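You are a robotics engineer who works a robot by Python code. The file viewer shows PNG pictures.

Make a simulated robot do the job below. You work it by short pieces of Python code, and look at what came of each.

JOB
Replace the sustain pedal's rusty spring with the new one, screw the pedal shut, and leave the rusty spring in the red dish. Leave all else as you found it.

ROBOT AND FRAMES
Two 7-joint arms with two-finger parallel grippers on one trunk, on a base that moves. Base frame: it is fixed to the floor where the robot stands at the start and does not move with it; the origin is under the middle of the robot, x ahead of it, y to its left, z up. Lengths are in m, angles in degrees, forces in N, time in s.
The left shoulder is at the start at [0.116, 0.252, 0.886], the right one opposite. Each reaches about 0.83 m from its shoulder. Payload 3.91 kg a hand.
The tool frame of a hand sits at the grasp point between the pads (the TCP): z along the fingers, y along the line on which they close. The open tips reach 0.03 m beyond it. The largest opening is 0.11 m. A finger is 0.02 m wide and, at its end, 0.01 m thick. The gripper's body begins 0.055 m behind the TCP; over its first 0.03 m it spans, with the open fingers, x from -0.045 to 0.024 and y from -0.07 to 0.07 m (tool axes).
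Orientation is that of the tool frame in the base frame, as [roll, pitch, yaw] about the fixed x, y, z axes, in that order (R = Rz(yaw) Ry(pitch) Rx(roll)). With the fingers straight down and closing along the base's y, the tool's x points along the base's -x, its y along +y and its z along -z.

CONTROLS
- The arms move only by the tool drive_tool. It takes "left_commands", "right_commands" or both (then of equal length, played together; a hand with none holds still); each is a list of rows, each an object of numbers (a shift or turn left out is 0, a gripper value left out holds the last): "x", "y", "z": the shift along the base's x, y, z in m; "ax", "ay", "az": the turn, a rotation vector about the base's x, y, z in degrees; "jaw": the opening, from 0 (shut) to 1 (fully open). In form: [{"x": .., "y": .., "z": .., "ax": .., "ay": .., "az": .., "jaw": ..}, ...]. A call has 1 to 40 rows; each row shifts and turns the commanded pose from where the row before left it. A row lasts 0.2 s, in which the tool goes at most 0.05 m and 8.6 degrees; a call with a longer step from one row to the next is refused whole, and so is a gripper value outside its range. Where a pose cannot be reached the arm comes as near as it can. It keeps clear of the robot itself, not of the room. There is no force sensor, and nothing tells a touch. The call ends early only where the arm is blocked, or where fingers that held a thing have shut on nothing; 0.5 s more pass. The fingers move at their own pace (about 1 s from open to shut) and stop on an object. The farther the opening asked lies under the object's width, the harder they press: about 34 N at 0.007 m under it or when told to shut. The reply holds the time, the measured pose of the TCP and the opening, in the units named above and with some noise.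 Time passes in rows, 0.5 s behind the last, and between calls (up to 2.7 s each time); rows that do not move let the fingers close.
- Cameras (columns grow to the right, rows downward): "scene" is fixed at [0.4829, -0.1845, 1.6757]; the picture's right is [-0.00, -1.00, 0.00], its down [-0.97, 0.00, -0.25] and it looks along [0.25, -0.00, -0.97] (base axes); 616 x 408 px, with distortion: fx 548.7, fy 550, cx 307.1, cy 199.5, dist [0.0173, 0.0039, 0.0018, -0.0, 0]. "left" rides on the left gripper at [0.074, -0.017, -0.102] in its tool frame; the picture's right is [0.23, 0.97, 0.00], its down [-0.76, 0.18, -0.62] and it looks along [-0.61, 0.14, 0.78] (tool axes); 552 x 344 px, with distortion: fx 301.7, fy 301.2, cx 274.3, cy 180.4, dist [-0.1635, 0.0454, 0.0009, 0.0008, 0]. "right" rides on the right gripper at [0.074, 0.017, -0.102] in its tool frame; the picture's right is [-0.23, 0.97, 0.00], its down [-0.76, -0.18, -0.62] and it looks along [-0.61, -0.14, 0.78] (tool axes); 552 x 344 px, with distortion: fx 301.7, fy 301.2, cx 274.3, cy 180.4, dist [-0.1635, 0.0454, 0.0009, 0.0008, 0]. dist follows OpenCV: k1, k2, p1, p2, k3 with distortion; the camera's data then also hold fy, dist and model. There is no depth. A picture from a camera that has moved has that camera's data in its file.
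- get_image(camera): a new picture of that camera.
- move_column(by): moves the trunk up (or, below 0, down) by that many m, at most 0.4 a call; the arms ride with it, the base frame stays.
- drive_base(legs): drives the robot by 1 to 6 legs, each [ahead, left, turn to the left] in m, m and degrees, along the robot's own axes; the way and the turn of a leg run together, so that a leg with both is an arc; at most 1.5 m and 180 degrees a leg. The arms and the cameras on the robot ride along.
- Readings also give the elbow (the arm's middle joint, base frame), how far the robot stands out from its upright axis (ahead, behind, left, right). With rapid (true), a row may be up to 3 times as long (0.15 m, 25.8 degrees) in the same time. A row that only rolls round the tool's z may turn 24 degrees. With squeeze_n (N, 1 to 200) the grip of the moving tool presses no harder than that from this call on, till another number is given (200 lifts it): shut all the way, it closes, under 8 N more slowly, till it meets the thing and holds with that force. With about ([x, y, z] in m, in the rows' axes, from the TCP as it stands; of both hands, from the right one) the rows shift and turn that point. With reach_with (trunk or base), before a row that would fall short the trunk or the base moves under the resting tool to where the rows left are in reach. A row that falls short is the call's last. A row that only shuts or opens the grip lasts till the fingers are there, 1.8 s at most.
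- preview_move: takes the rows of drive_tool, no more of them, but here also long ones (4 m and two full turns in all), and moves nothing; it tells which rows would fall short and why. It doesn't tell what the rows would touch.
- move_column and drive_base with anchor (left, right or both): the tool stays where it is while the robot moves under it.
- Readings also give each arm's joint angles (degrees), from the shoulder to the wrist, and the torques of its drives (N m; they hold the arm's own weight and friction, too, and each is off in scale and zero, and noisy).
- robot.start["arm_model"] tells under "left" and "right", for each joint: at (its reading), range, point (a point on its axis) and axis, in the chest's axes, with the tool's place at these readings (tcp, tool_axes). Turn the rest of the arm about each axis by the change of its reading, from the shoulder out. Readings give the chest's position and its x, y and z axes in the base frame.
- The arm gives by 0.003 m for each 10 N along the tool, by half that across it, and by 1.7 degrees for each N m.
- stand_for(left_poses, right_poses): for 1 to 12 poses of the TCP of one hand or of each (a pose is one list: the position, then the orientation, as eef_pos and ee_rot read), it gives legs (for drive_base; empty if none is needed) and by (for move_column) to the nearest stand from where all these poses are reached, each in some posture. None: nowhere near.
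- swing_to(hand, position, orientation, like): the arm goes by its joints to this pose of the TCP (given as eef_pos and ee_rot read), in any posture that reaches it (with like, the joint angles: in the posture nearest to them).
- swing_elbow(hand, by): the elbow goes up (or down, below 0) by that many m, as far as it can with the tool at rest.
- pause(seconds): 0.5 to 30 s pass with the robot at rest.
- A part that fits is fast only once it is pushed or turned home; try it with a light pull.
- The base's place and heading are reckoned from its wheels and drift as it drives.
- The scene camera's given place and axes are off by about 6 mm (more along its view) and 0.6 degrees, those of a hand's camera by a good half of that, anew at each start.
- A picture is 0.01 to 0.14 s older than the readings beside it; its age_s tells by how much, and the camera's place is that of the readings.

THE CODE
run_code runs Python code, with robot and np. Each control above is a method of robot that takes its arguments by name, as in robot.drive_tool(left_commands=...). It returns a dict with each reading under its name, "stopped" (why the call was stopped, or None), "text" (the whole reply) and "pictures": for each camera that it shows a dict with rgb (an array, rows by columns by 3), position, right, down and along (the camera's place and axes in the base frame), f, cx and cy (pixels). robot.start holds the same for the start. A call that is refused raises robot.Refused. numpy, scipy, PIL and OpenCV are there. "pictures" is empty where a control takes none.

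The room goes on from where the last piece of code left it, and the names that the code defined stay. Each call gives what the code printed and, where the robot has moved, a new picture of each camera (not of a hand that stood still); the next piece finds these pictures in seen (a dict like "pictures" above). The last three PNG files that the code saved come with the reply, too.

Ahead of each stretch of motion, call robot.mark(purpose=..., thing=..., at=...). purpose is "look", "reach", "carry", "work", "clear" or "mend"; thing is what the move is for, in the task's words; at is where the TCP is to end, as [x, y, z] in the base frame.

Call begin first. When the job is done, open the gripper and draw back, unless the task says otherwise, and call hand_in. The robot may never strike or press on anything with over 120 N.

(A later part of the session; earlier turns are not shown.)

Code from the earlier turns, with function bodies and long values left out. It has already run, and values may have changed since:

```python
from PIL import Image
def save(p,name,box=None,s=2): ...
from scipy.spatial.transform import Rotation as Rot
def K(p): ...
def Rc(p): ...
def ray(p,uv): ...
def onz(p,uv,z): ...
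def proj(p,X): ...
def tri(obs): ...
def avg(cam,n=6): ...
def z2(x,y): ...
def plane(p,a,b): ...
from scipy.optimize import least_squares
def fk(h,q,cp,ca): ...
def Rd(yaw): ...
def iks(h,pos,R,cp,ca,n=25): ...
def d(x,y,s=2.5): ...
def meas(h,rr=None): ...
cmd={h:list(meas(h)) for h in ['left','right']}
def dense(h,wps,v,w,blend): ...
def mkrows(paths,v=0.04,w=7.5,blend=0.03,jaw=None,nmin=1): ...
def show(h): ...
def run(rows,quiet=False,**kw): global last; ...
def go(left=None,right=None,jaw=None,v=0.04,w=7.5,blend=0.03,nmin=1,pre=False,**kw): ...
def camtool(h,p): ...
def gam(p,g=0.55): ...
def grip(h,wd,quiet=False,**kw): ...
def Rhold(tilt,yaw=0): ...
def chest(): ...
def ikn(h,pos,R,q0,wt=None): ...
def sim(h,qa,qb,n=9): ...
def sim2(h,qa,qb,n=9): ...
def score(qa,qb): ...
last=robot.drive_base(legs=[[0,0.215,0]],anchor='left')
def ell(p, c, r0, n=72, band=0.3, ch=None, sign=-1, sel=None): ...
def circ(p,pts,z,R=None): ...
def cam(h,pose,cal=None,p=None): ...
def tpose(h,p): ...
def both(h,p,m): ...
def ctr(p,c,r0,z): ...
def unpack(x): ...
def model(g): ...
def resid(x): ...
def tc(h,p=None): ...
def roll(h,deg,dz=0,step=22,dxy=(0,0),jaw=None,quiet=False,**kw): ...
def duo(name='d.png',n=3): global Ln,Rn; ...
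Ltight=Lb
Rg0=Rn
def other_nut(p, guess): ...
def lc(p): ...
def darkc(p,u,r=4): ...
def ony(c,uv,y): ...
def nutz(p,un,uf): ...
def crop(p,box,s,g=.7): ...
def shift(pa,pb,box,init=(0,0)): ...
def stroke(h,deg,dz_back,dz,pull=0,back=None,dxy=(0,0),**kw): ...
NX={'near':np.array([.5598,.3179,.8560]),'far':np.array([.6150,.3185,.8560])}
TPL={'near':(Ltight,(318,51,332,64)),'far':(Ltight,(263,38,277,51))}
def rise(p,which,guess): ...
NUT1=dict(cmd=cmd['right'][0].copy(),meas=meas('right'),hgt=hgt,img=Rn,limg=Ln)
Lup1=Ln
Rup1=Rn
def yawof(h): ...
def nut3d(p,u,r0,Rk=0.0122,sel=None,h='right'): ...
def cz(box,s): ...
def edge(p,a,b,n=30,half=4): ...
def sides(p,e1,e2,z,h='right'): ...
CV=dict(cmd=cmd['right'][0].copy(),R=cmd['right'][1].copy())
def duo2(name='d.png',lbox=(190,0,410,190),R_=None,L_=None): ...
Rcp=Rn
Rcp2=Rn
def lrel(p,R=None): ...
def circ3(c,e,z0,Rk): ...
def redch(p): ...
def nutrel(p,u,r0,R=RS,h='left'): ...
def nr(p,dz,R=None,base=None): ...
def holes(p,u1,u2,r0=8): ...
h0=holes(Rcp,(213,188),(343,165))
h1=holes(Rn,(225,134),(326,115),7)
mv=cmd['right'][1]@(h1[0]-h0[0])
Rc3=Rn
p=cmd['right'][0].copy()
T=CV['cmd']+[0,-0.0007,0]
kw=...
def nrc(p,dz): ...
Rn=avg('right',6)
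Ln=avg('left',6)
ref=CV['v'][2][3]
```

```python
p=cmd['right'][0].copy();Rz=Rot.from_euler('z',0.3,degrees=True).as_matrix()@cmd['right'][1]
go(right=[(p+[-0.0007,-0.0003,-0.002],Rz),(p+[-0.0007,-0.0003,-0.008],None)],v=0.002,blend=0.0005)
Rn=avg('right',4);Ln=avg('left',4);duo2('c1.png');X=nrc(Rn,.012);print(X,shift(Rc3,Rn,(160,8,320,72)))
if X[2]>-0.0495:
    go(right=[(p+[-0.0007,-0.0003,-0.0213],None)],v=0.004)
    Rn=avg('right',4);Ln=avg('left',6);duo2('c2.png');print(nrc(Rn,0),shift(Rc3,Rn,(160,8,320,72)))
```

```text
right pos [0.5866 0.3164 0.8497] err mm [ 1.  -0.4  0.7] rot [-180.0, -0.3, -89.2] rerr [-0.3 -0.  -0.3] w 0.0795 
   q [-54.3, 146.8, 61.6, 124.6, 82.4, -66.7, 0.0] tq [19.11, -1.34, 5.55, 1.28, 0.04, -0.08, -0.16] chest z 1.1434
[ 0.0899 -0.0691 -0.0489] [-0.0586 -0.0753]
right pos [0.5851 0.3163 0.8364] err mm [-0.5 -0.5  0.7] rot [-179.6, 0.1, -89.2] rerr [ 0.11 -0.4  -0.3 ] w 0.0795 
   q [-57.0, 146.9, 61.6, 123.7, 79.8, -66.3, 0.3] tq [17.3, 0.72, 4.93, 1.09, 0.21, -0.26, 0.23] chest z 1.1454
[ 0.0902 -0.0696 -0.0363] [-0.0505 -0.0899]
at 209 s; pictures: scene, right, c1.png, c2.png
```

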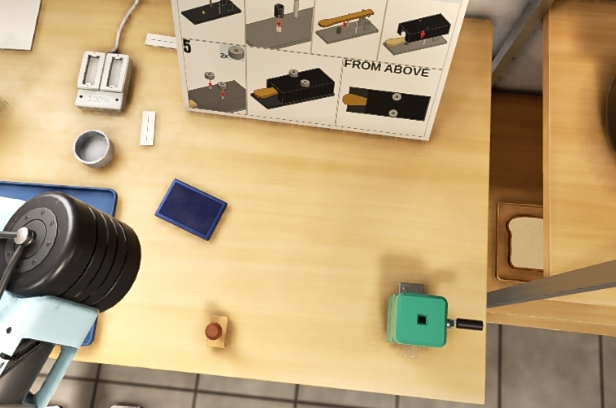

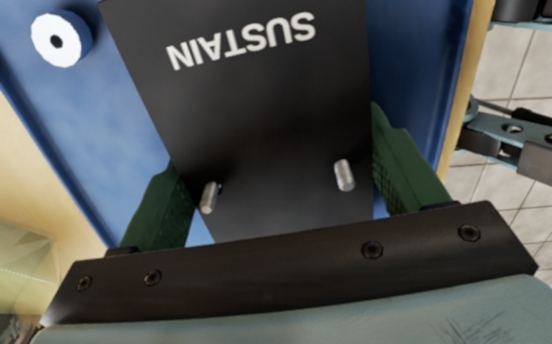

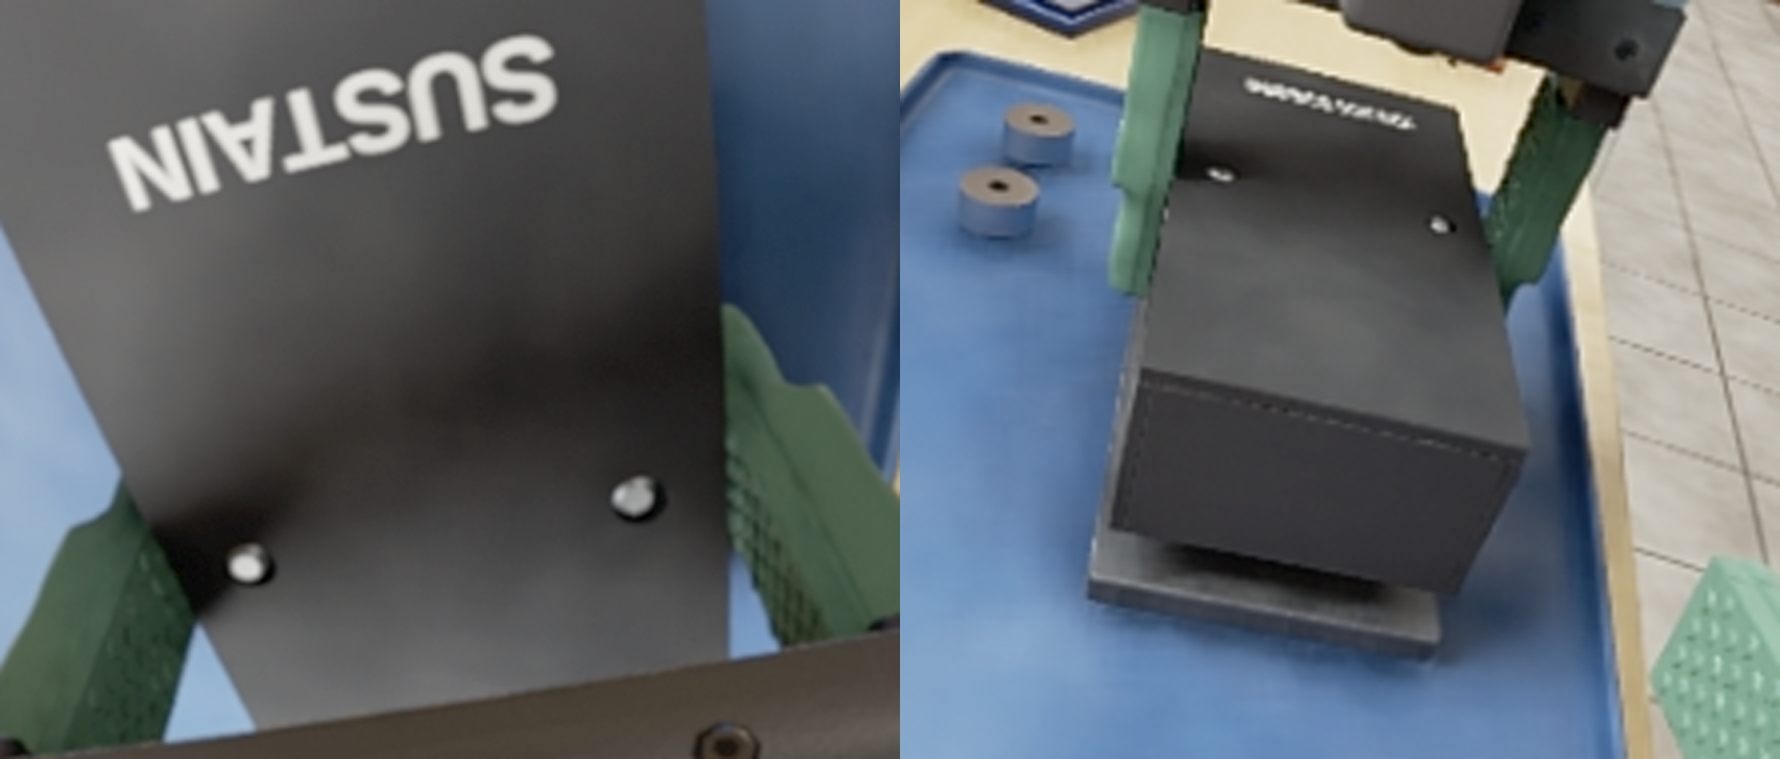

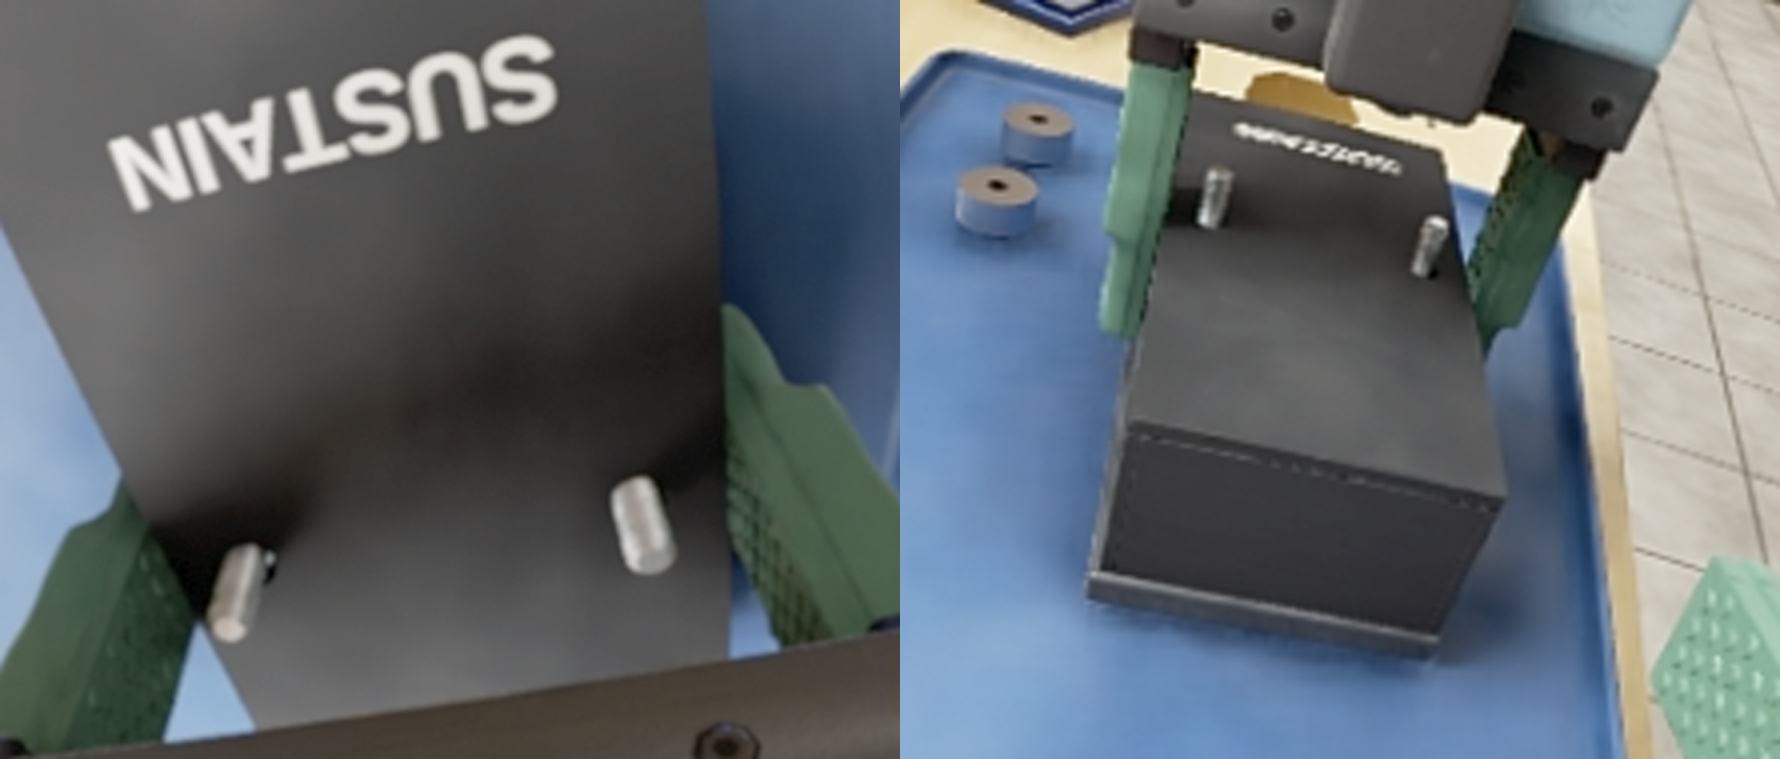

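```python
robot.mark(purpose='work',thing='pedal cover (press home)',at=[float(a) for a in CV['cmd']])
run({'right':[dict(x=0.0006,z=-0.001)]})
robot.mark(purpose='clear',thing='pedal cover',at=[0.587,0.318,0.9])
grip('right',0.098)
robot.mark(purpose='reach',thing='first thumb nut',at=[0.675,0.194,0.8185])
p=cmd['right'][0].copy();G1=np.array([0.675,0.194,0.8185])
rows=mkrows({'right':[(p+[0,0,0.072],None,0.025),([0.66,0.22,0.905],Rd(270)),(G1+[0,0,0.06],None),(G1+[0,0,0.022],None,0.02)]},blend=0.012)
for i,r_ in enumerate(rows['right']):
    if i>=5: r_['jaw']=0.038/0.11
print(np.cumsum([[r_[k] for k in 'xyz'] for r_ in rows['right']],0)+p)
run(rows)
duo('d.png',n=4);X,u=nut3d(Rn,(275,126),21.5);print(X,u)
```

```text
right pos [0.5852 0.3164 0.8364] err mm [-1.  -0.4  1.7] rot [-179.8, 0.2, -89.1] rerr [ 0.2 -0.2 -0.2] w 0.0795 
   q [-57.8, 146.5, 62.7, 123.7, 79.5, -67.2, 0.0] tq [15.3, -0.03, 4.26, 0.88, -0.2, 0.61, -0.28] chest z 1.1451
right pos [0.586  0.3171 0.8328] err mm [-0.2  0.3 -1.9] rot [-179.8, 0.2, -89.1] rerr [ 0.2 -0.2 -0.2] w 0.0977 
   q [-58.1, 146.6, 62.4, 123.6, 79.0, -66.9, 0.1] tq [19.36, 0.4, 5.84, 1.42, 0.24, -0.21, -0.08] chest z 1.1449
[[0.5862 0.3168 0.8429]
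 [0.5862 0.3168 0.8604]
 [0.5862 0.3168 0.8838]
 [0.5903 0.3115 0.9058]
 [0.6129 0.2818 0.9061]
 [0.6356 0.2521 0.9056]
 [0.658  0.2223 0.9038]
 [0.6729 0.1976 0.8809]
 [0.675  0.194  0.8611]
 [0.675  0.194  0.847 ]
 [0.675  0.194  0.8405]]
right pos [0.6765 0.1951 0.8402] err mm [ 1.5  1.1 -0.3] rot [180.0, -0.2, -89.8] rerr [-0.2 -0.   0.2] w 0.0381 
   q [-53.5, 132.7, 58.0, 109.1, 88.1, -64.7, -30.2] tq [20.56, 1.49, 6.4, 0.67, 0.12, -0.32, 0.02] chest z 1.1459
[0.0007 0.0014 0.0385] [278.4077 125.8585]
at 212 s; pictures: scene, right, d.png
```

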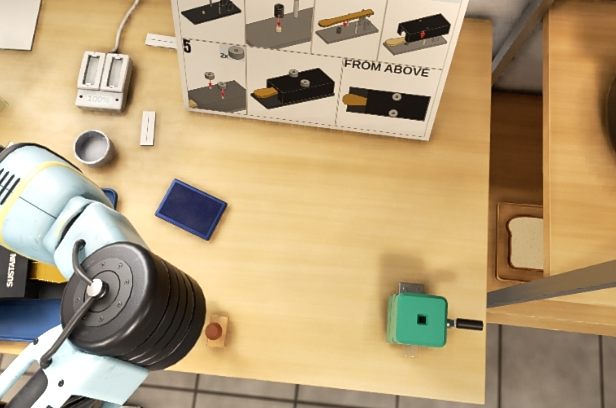

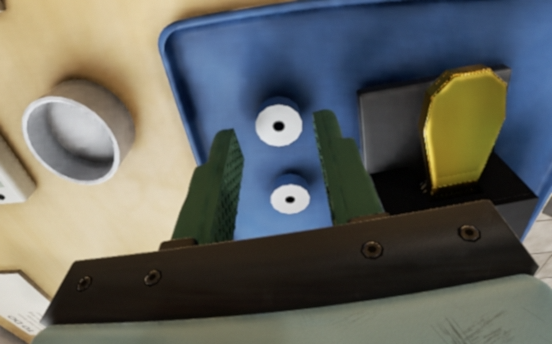

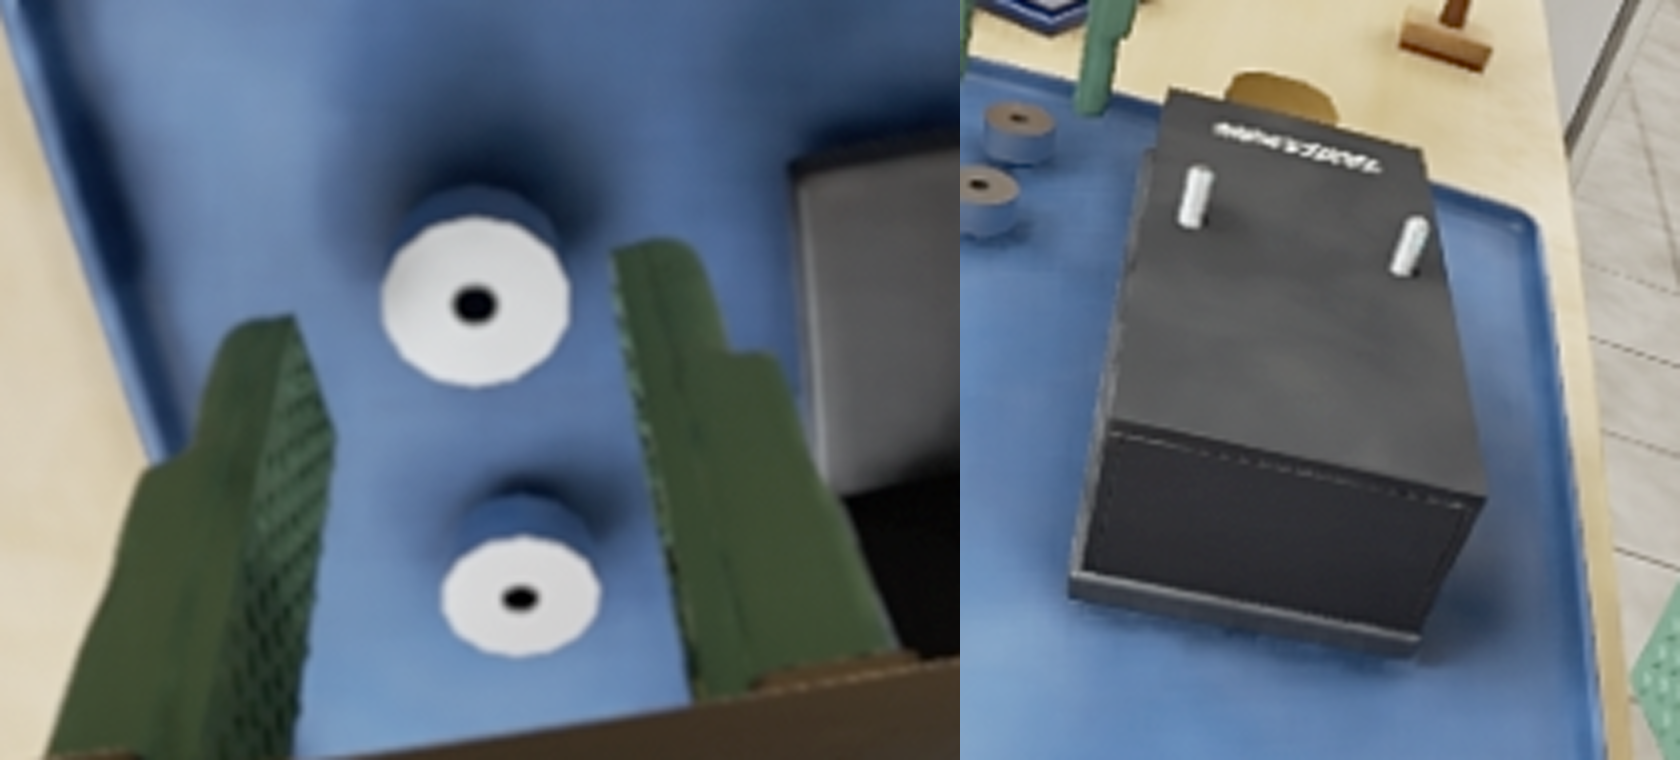

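```python
mv=cmd['right'][1]@(X-[0,0,0.0185]);p=cmd['right'][0].copy()
go(right=[(p+[mv[0],mv[1],-0.008],None),(p+mv,None)],v=0.008,blend=0.003)
Rn=avg('right',4);Xo,u=nut3d(Rn,(276,148),25);print('open',Xo,u)
grip('right',0)
SEL=lambda a:30<a<140 or 215<a<315
Rn=avg('right',4);Rh1=Rn;Xg,u=nut3d(Rn,(276,148),25,sel=SEL);print('held',Xg,u,'ref',nut3d(Rup1,(276.5,150),25,sel=SEL))
robot.mark(purpose='carry',thing='first thumb nut',at=[0.56,0.317,0.878])
p=cmd['right'][0].copy();U1=NUT1['cmd']+[0,0,0.018]
kw=dict(right=[(p+[0,0,0.02],Rd(275),0.015),(p+[0,0,0.082],Rd(310)),([0.58,0.26,0.908],Rd(385)),(U1+[0,0,0.006],Rd(432)),(U1,Rd(440))],w=8.4,blend=0.025)
go(pre=True,**kw);go(**kw)
duo('d.png',n=6)
Image.fromarray(np.hstack([crop(Rup1,(235,90,325,180),9),crop(Rn,(235,90,325,180),9)])).save('r.png')
```

```text
right pos [0.6742 0.1925 0.8206] err mm [ 0.6 -0.8  0.1] rot [180.0, -0.2, -89.8] rerr [-0.2 -0.   0.2] w 0.0381 
   q [-55.4, 133.5, 56.9, 108.0, 86.4, -62.5, -29.7] tq [19.64, 0.91, 6.39, 0.2, 0.11, -0.21, -0.04] chest z 1.1459
open [0.0002 0.0003 0.0197] [276.7312 146.1936]
right pos [0.6742 0.1925 0.8205] err mm [ 0.6 -0.8 -0. ] rot [-179.9, -0.2, -90.3] rerr [-0.2 -0.1 -0.3] w 0.0237 
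   q [-55.4, 133.5, 56.9, 108.0, 86.4, -62.5, -29.2] tq [19.93, 0.53, 6.21, 0.62, 0.2, -0.12, -0.15] chest z 1.1459
held [-0.      0.0002  0.0198] [276.5165 146.4671] ref (array([-0.0006, -0.0001,  0.0177]), array([276.2402, 150.0688]))
24 rows: every row is in reach
right pos [0.5589 0.3146 0.8966] err mm [-0.4 -1.9 -0.5] rot [179.8, 0.0, 79.7] rerr [-0.04 -0.2  -0.3 ] w 0.0237 
   q [-48.3, 145.0, 63.9, 131.8, 87.6, -69.0, -165.5] tq [18.7, -0.47, 5.89, 0.59, 0.25, -0.15, -0.12] chest z 1.1457
at 220 s; pictures: scene, right, d.png, r.png
```

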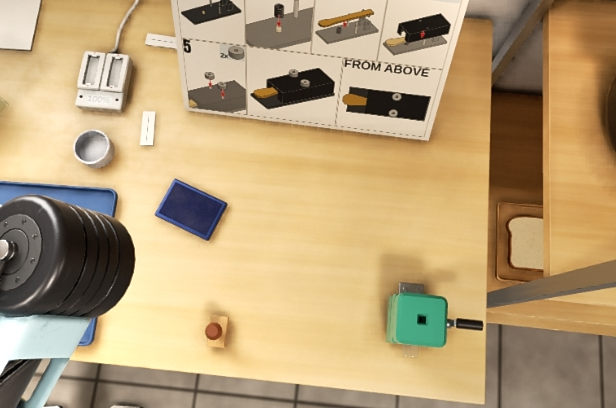

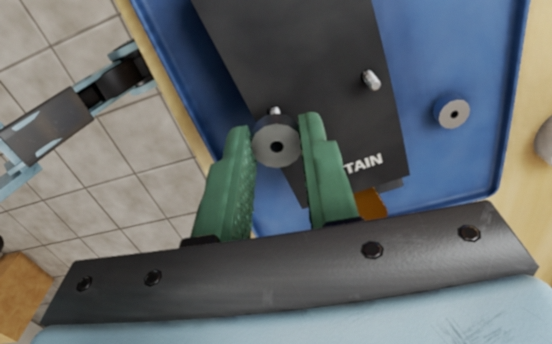

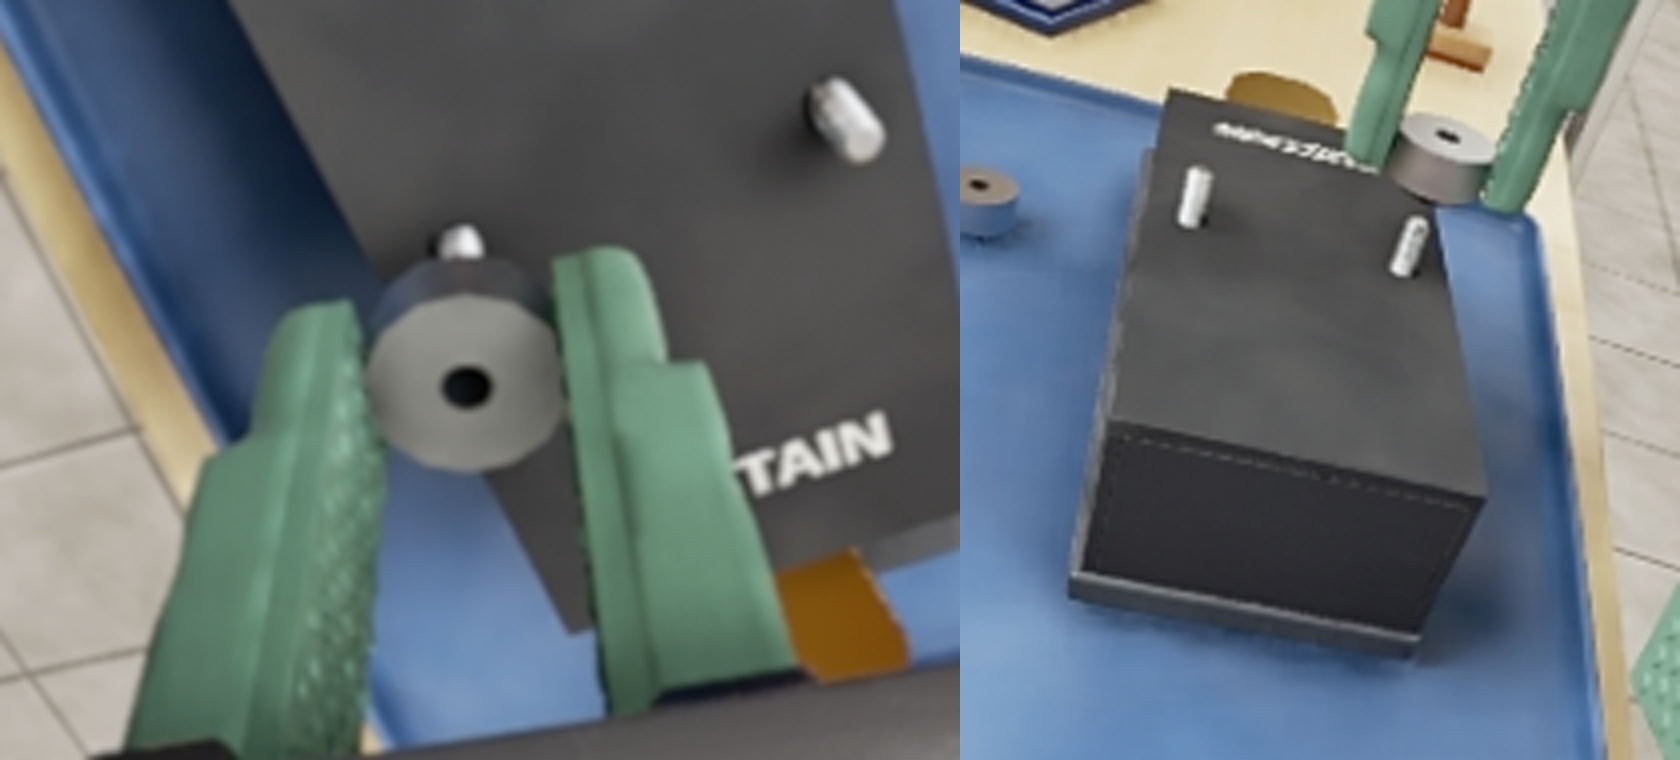

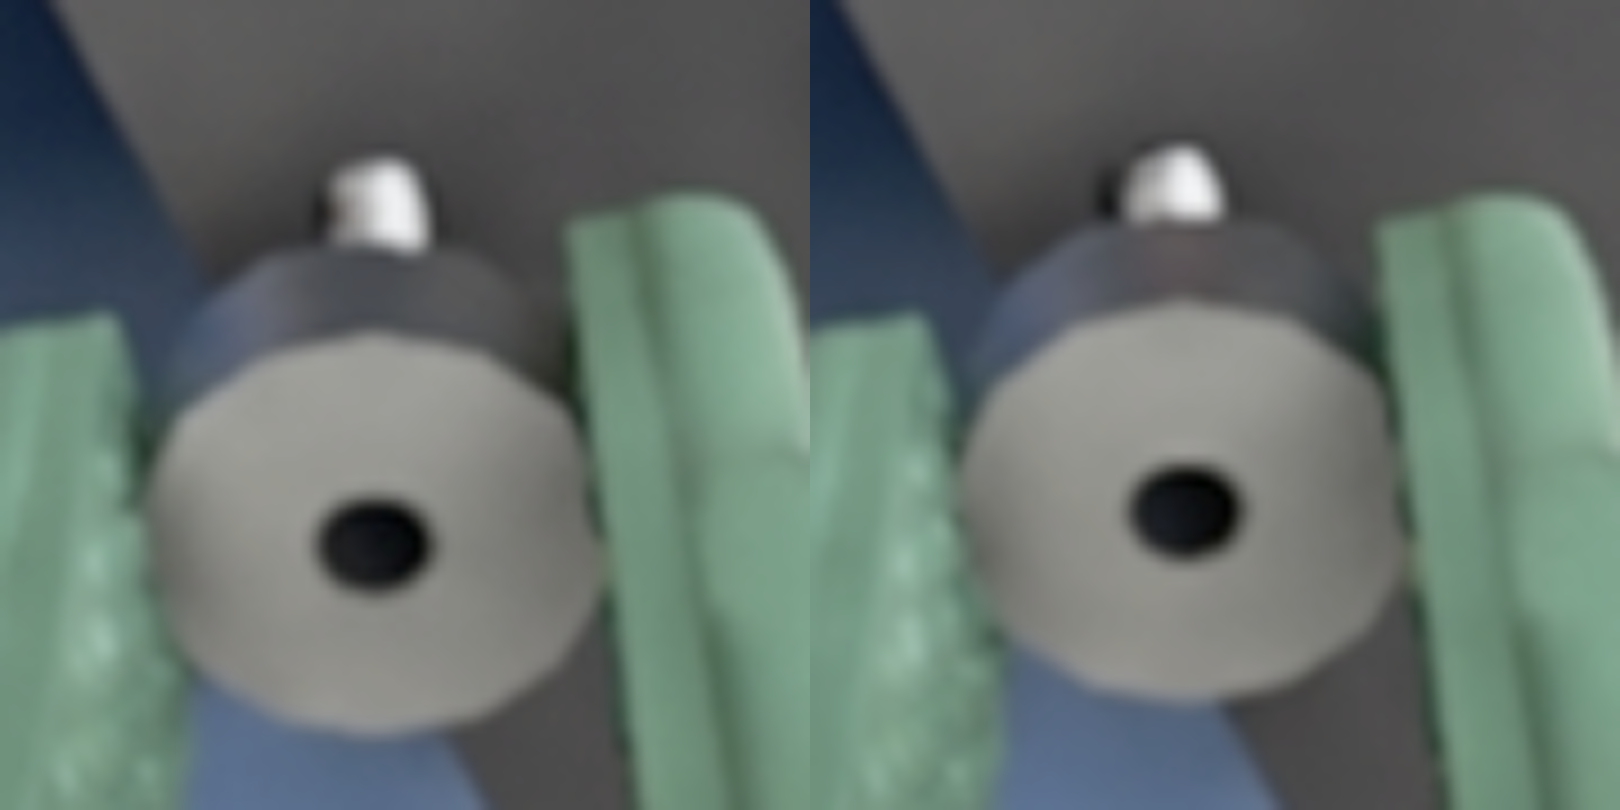

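```python
Z9=cz((235,90),9);c=tc('right',Rn)
for z in [.055,.056,.057]: print(z,'now',onz(c,Z9(368,143),z)-[.003,0.0005,0],'ref',onz(c,Z9(378,155),z)-[.003,0.0005,0])
print('nut2',nut3d(Rn,(454,114),14.5))
Z4=cz((160,50),4);print('far stud top',[onz(c,Z4(862,140),z) for z in [.042,.043,.044]])
for n,b in [('fingerL',(305,20,322,46)),('fingerR',(340,42,358,58)),('nut',(325,28,343,40)),('stud',(315,53,330,72))]: print(n,shift(Lup1,Ln,b,(-1,0)))
```

```text
0.055 now [0.002  0.0004 0.055 ] ref [0.0011 0.0008 0.055 ]
0.056 now [0.0016 0.0003 0.056 ] ref [0.0007 0.0007 0.056 ]
0.057 now [0.0011 0.0002 0.057 ] ref [0.0002 0.0006 0.057 ]
nut2 (array([-0.0462,  0.1271,  0.0961]), array([453.86  , 114.0671]))
far stud top [array([0.0116, 0.0532, 0.042 ]), array([0.0111, 0.0534, 0.043 ]), array([0.0107, 0.0537, 0.044 ])]
fingerL [-1.0684 -0.6849]
fingerR [-0.8102 -1.033 ]
nut [-2.0432  1.4948]
stud [-0.2327 -0.5567]
at 220 s; pictures: none, as the robot has not moved
```

```python
p=cmd['right'][0].copy()+[-0.0005,0.0008,0]
go(right=[(p+[0,0,-0.003],None),(p+[0,0,-0.011],None)],v=0.003,blend=0.001)
BG=lambda q:shift(Ltight,q,(232,140,332,170))
def rise2(q,which,guess):
    X=NX[which];u0=proj(lc(q),X)[0];s=shift(TPL[which][0],q,TPL[which][1],proj(lc(q),X+[0,0,guess])[0]-u0+OFF)
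    return ony(lc(q),u0+s-OFF,X[1])-X
OFF=np.array([0.1,-0.8])
duo('d0.png',n=4);x=rise2(Ln,'near',.01);print(x*1000,nut3d(Rn,(276,146),25,sel=SEL))
if x[2]<0.0115:
    go(right=[(p+[0,0,-0.0183],None)],v=0.003)
    duo('d.png',n=4);x=rise2(Ln,'near',.004);print(x*1000,nut3d(Rn,(276,146),25,sel=SEL))
```

```text
right pos [0.5602 0.317  0.8859] err mm [ 1.4 -0.3 -0.2] rot [180.0, 0.1, 80.1] rerr [-0.1   0.02  0.1 ] w 0.0237 
   q [-49.4, 145.7, 62.8, 131.2, 85.9, -68.1, -165.4] tq [18.85, 0.51, 5.71, 0.84, 0.04, 0.13, -0.14] chest z 1.1457
[ 0.4933  0.     10.4465] (array([-0.0002,  0.0001,  0.0201]), array([276.4156, 146.4199]))
right pos [0.5592 0.3166 0.8788] err mm [ 0.4 -0.7 -0. ] rot [179.7, -0.1, 80.1] rerr [ 0.05 -0.31  0.1 ] w 0.0237 
   q [-50.1, 146.0, 62.0, 131.2, 84.3, -67.5, -164.7] tq [17.88, 0.14, 5.71, 0.14, 0.12, 0.17, -0.23] chest z 1.1457
[-0.1285  0.      2.9931] (array([-0.0003,  0.    ,  0.0202]), array([276.3204, 146.5401]))
at 222 s; pictures: scene, right, d0.png, d.png
```

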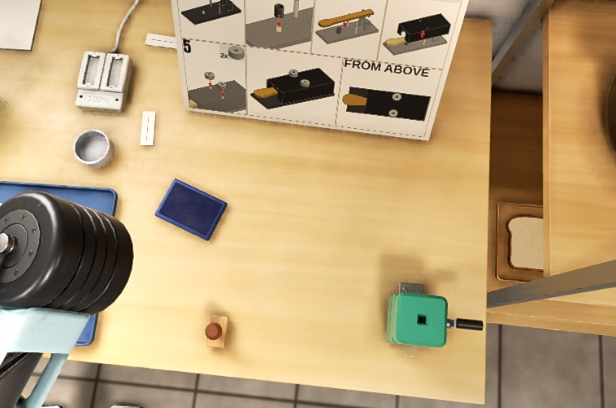

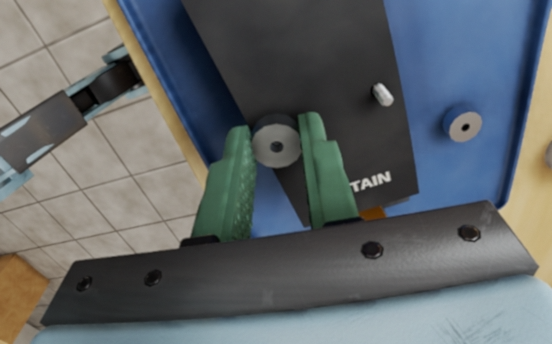

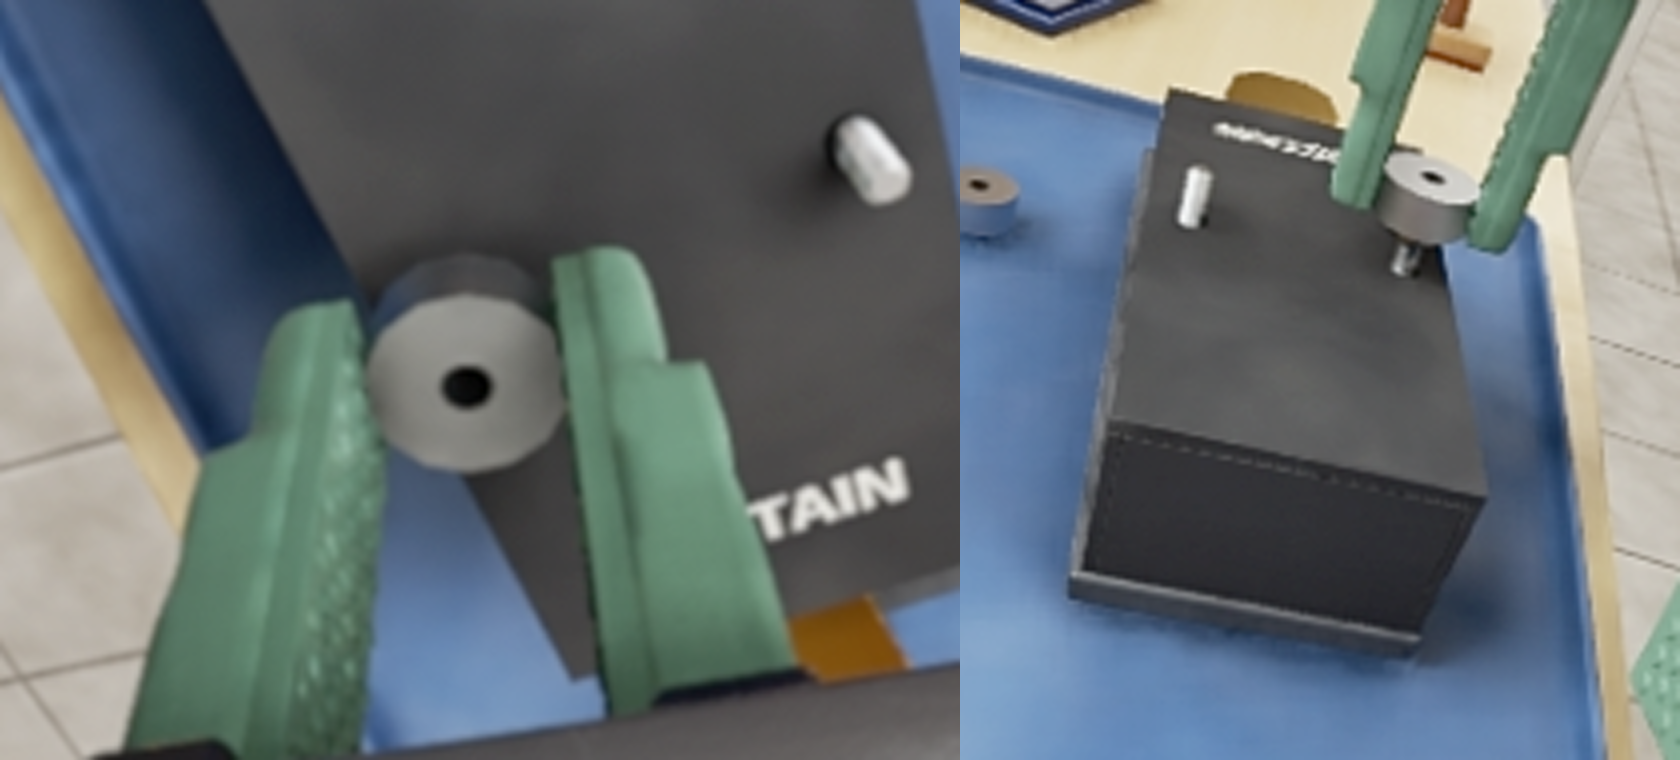

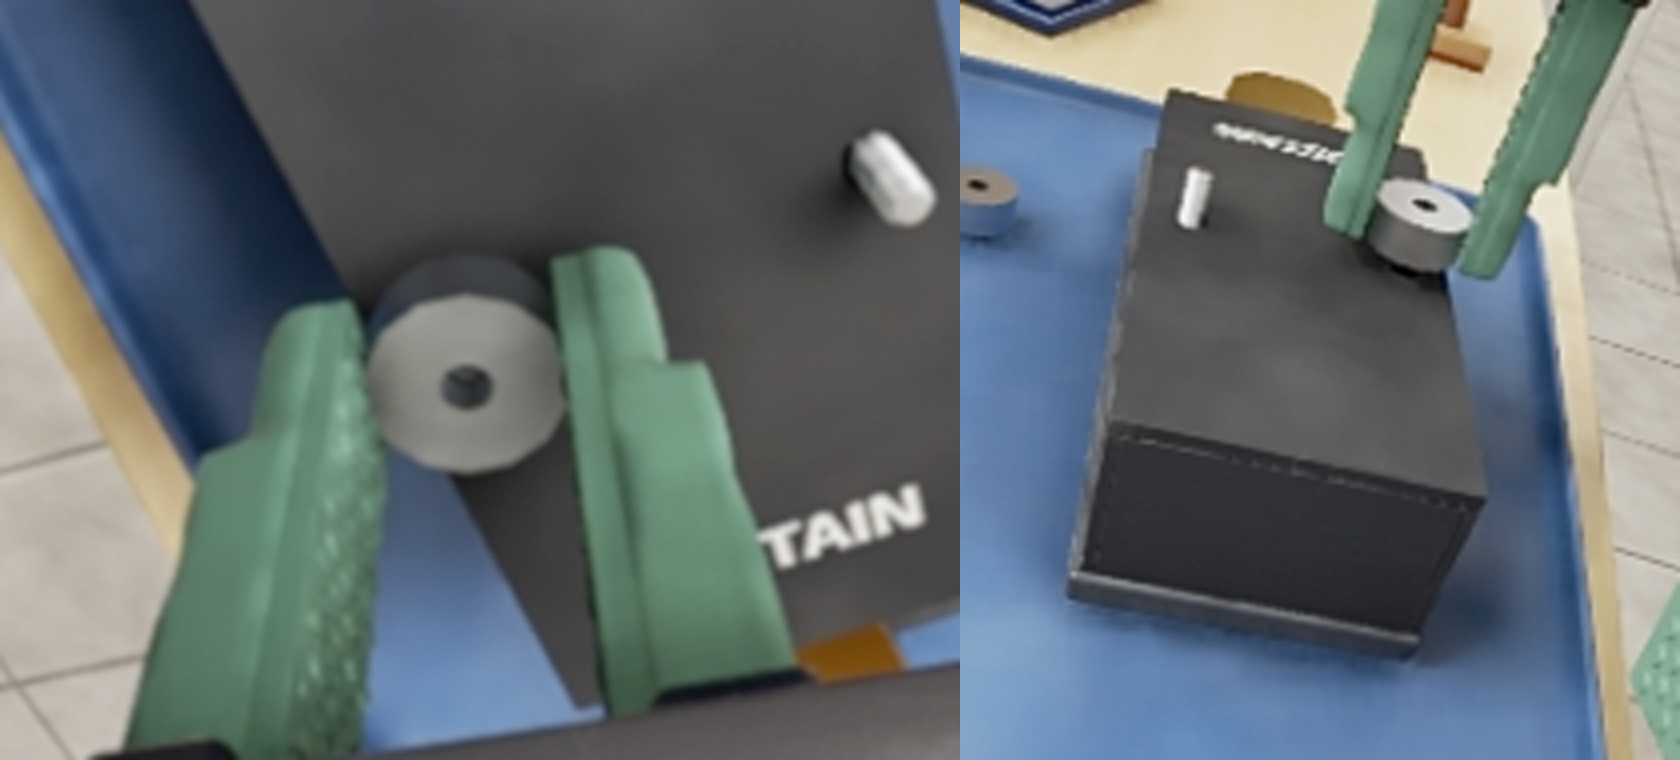

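```python
robot.mark(purpose='work',thing='first thumb nut (screw down)',at=[0.56,0.317,0.874])
L_a=Ln
run({'right':[dict(z=-0.0008),dict(z=-0.0007)]})
duo('d0.png',n=6);x=rise2(Ln,'near',.003);print(x*1000,shift(L_a,Ln,(318,46,334,62)));L_b=Ln
roll('right',-330,dz=-0.0009,step=23.6,squeeze_n=16)
duo('d.png',n=6);x=rise2(Ln,'near',.002);print(x*1000,shift(L_b,Ln,(321,46,332,62)),BG(Ln),BG(L_a))
```

```text
right pos [0.5592 0.3167 0.8787] err mm [ 0.4 -0.6  1.4] rot [179.7, -0.1, 80.1] rerr [ 0.05 -0.31  0.1 ] w 0.0237 
   q [-50.1, 146.0, 61.9, 131.1, 84.5, -67.4, -164.9] tq [17.88, -0.89, 5.62, -0.35, -0.29, 0.14, -0.18] chest z 1.1459
[0.2339 0.     2.8499] [-0.4122  0.0155]
right pos [0.5596 0.3164 0.8767] err mm [ 0.8 -0.9  0.3] rot [-179.8, 0.2, 109.9] rerr [-0.26  0.12 -0.1 ] w 0.024 
   q [-56.0, 143.9, 68.5, 130.9, 83.1, -73.5, 164.6] tq [16.65, 0.05, 5.77, 1.19, -0.01, 0.93, -0.01] chest z 1.1449
[-0.3677  0.      1.9394] [0.1582 0.7959] [ 0.2932 -0.2249] [ 0.1474 -0.3274]
at 226 s; pictures: scene, right, d0.png, d.png
```

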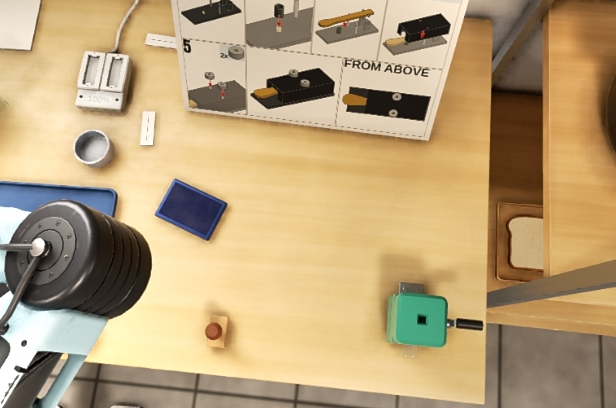

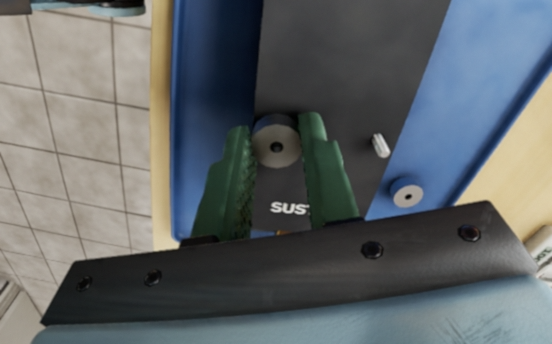

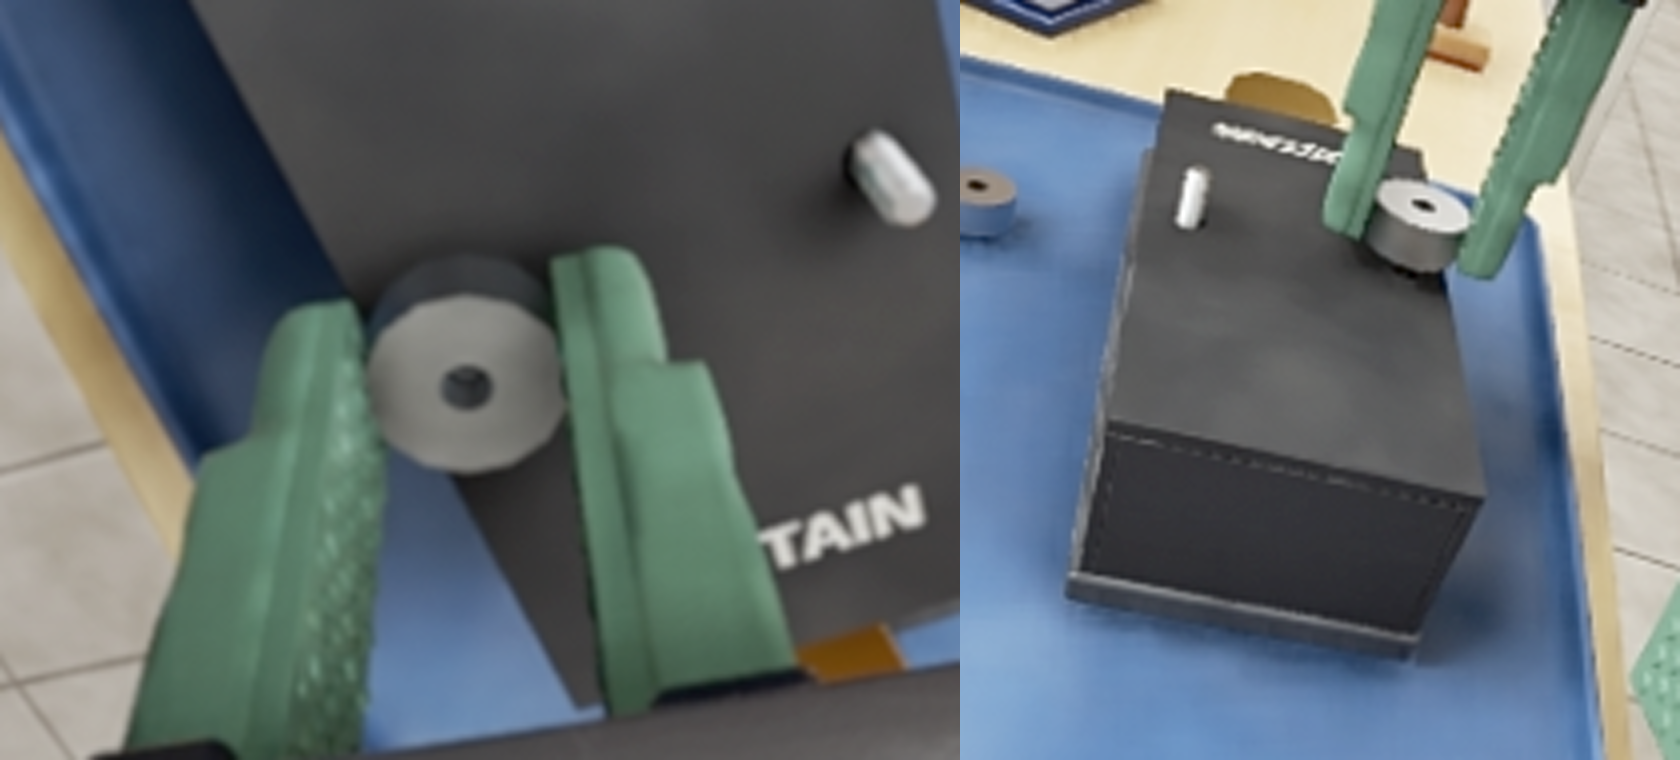

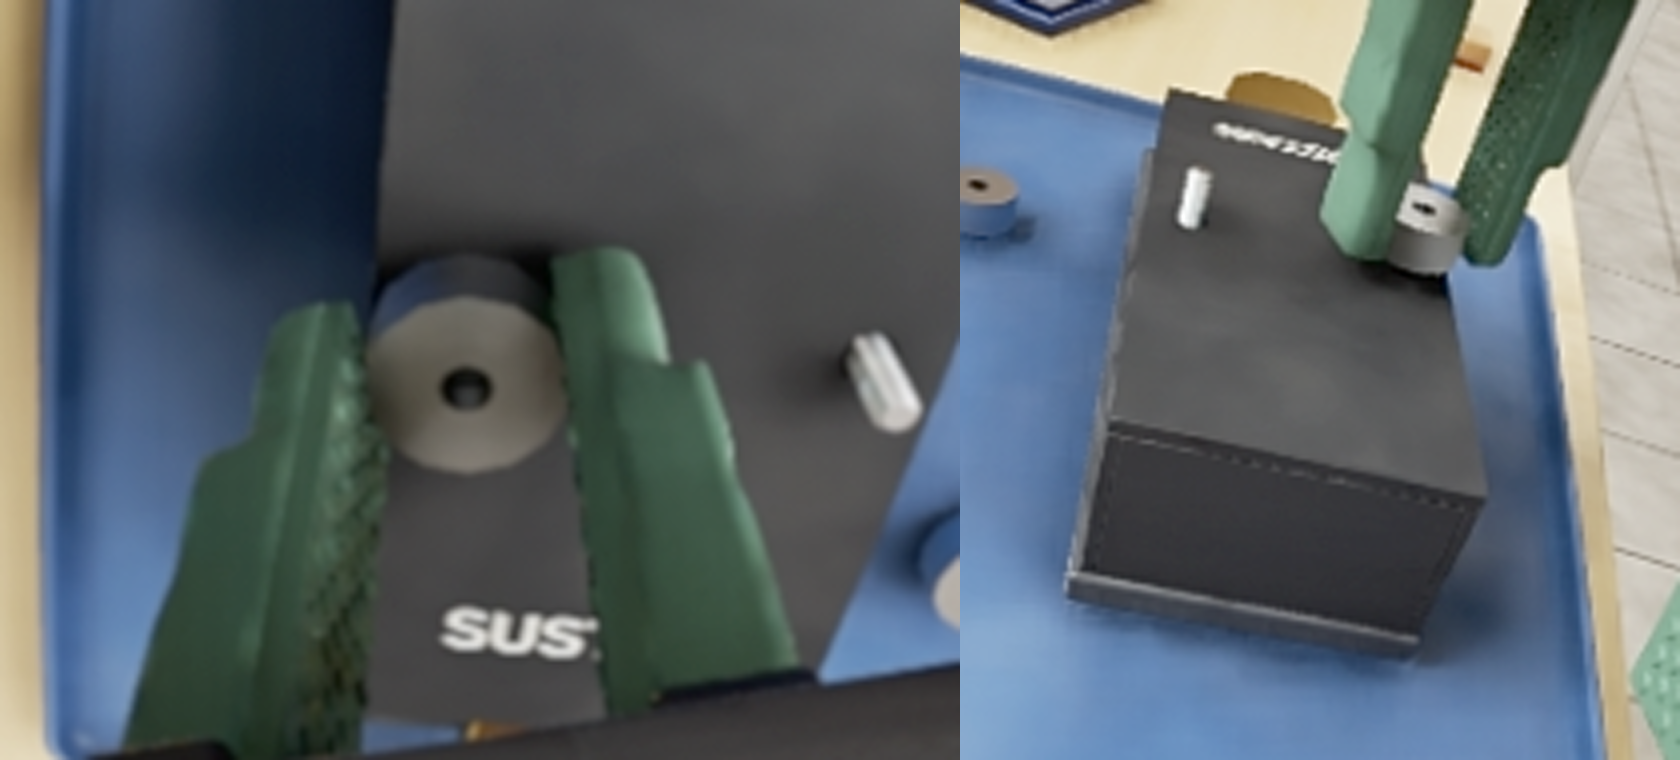

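```python
def facet(p,sel=SEL):
    c=tc('right',p);X,u=nut3d(p,(276.5,147),25,sel=sel);e=ell(p,u,24,n=240,band=.22,sel=sel)
    W=np.array([onz(c,q,X[2]) for q in e])[:,:2]-X[:2];a=np.arctan2(W[:,1],W[:,0]);rr=np.linalg.norm(W,axis=1)
    f=lambda x:x[0]+x[1]*np.cos(12*a)+x[2]*np.sin(12*a)+x[3]*np.cos(a)+x[4]*np.sin(a)-rr*1000
    x=least_squares(f,[12.2,0,0,0,0],loss='cauchy',f_scale=.15).x;return round(np.degrees(np.arctan2(x[2],x[1]))/12,1),round(np.hypot(x[1],x[2]),2)
def status(which,g):
    duo('d.png',n=5);x=rise2(Ln,which,g)
    print('h',(x*1000).round(2),'facet',facet(Rn),'inhand',nut3d(Rn,(276.5,147),25,sel=SEL)[0],'base',BG(Ln).round(2),'err',((meas('right')[0]-cmd['right'][0])*1000).round(1),Rot.from_matrix(meas('right')[1]@cmd['right'][1].T).as_rotvec(degrees=True).round(1),'w',last['right_gripper_width'],'tq',last['right_joint torques'],'q7',last['right_joint angles'][6]);return x[2]
print(facet(Rn),facet(Rh1),facet(Rg0))
stroke('right',-330,0.0003,-0.0010,quiet=True);hh=status('near',.001)
if hh>0.0006:
    stroke('right',-170,0.0,-0.0005,back=330,quiet=True);hh=status('near',.0005)
```

```text
(np.float64(13.0), np.float64(0.08)) (np.float64(13.6), np.float64(0.07)) (np.float64(-8.4), np.float64(0.09))
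h [-0.11  0.    1.09] facet (np.float64(8.2), np.float64(0.07)) inhand [-0.0015 -0.0001  0.0191] base [-0.09 -0.51] err [ 0.6  1.4 -1.3] [-0.   0.3 -0.4] w 0.0224 tq [18.23, -0.85, 4.96, 0.71, -0.15, -0.25, 0.04] q7 164.5
h [0.02 0.   0.5 ] facet (np.float64(2.9), np.float64(0.07)) inhand [-0.0004  0.0001  0.0177] base [ 0.02 -0.09] err [ 1.7 -1.5  0.4] [-0.4  0.  -0.1] w 0.0237 tq [17.7, 1.28, 5.48, 0.83, -0.02, 0.65, 0.01] q7 4.9
at 241 s; pictures: scene, right, d.png
```

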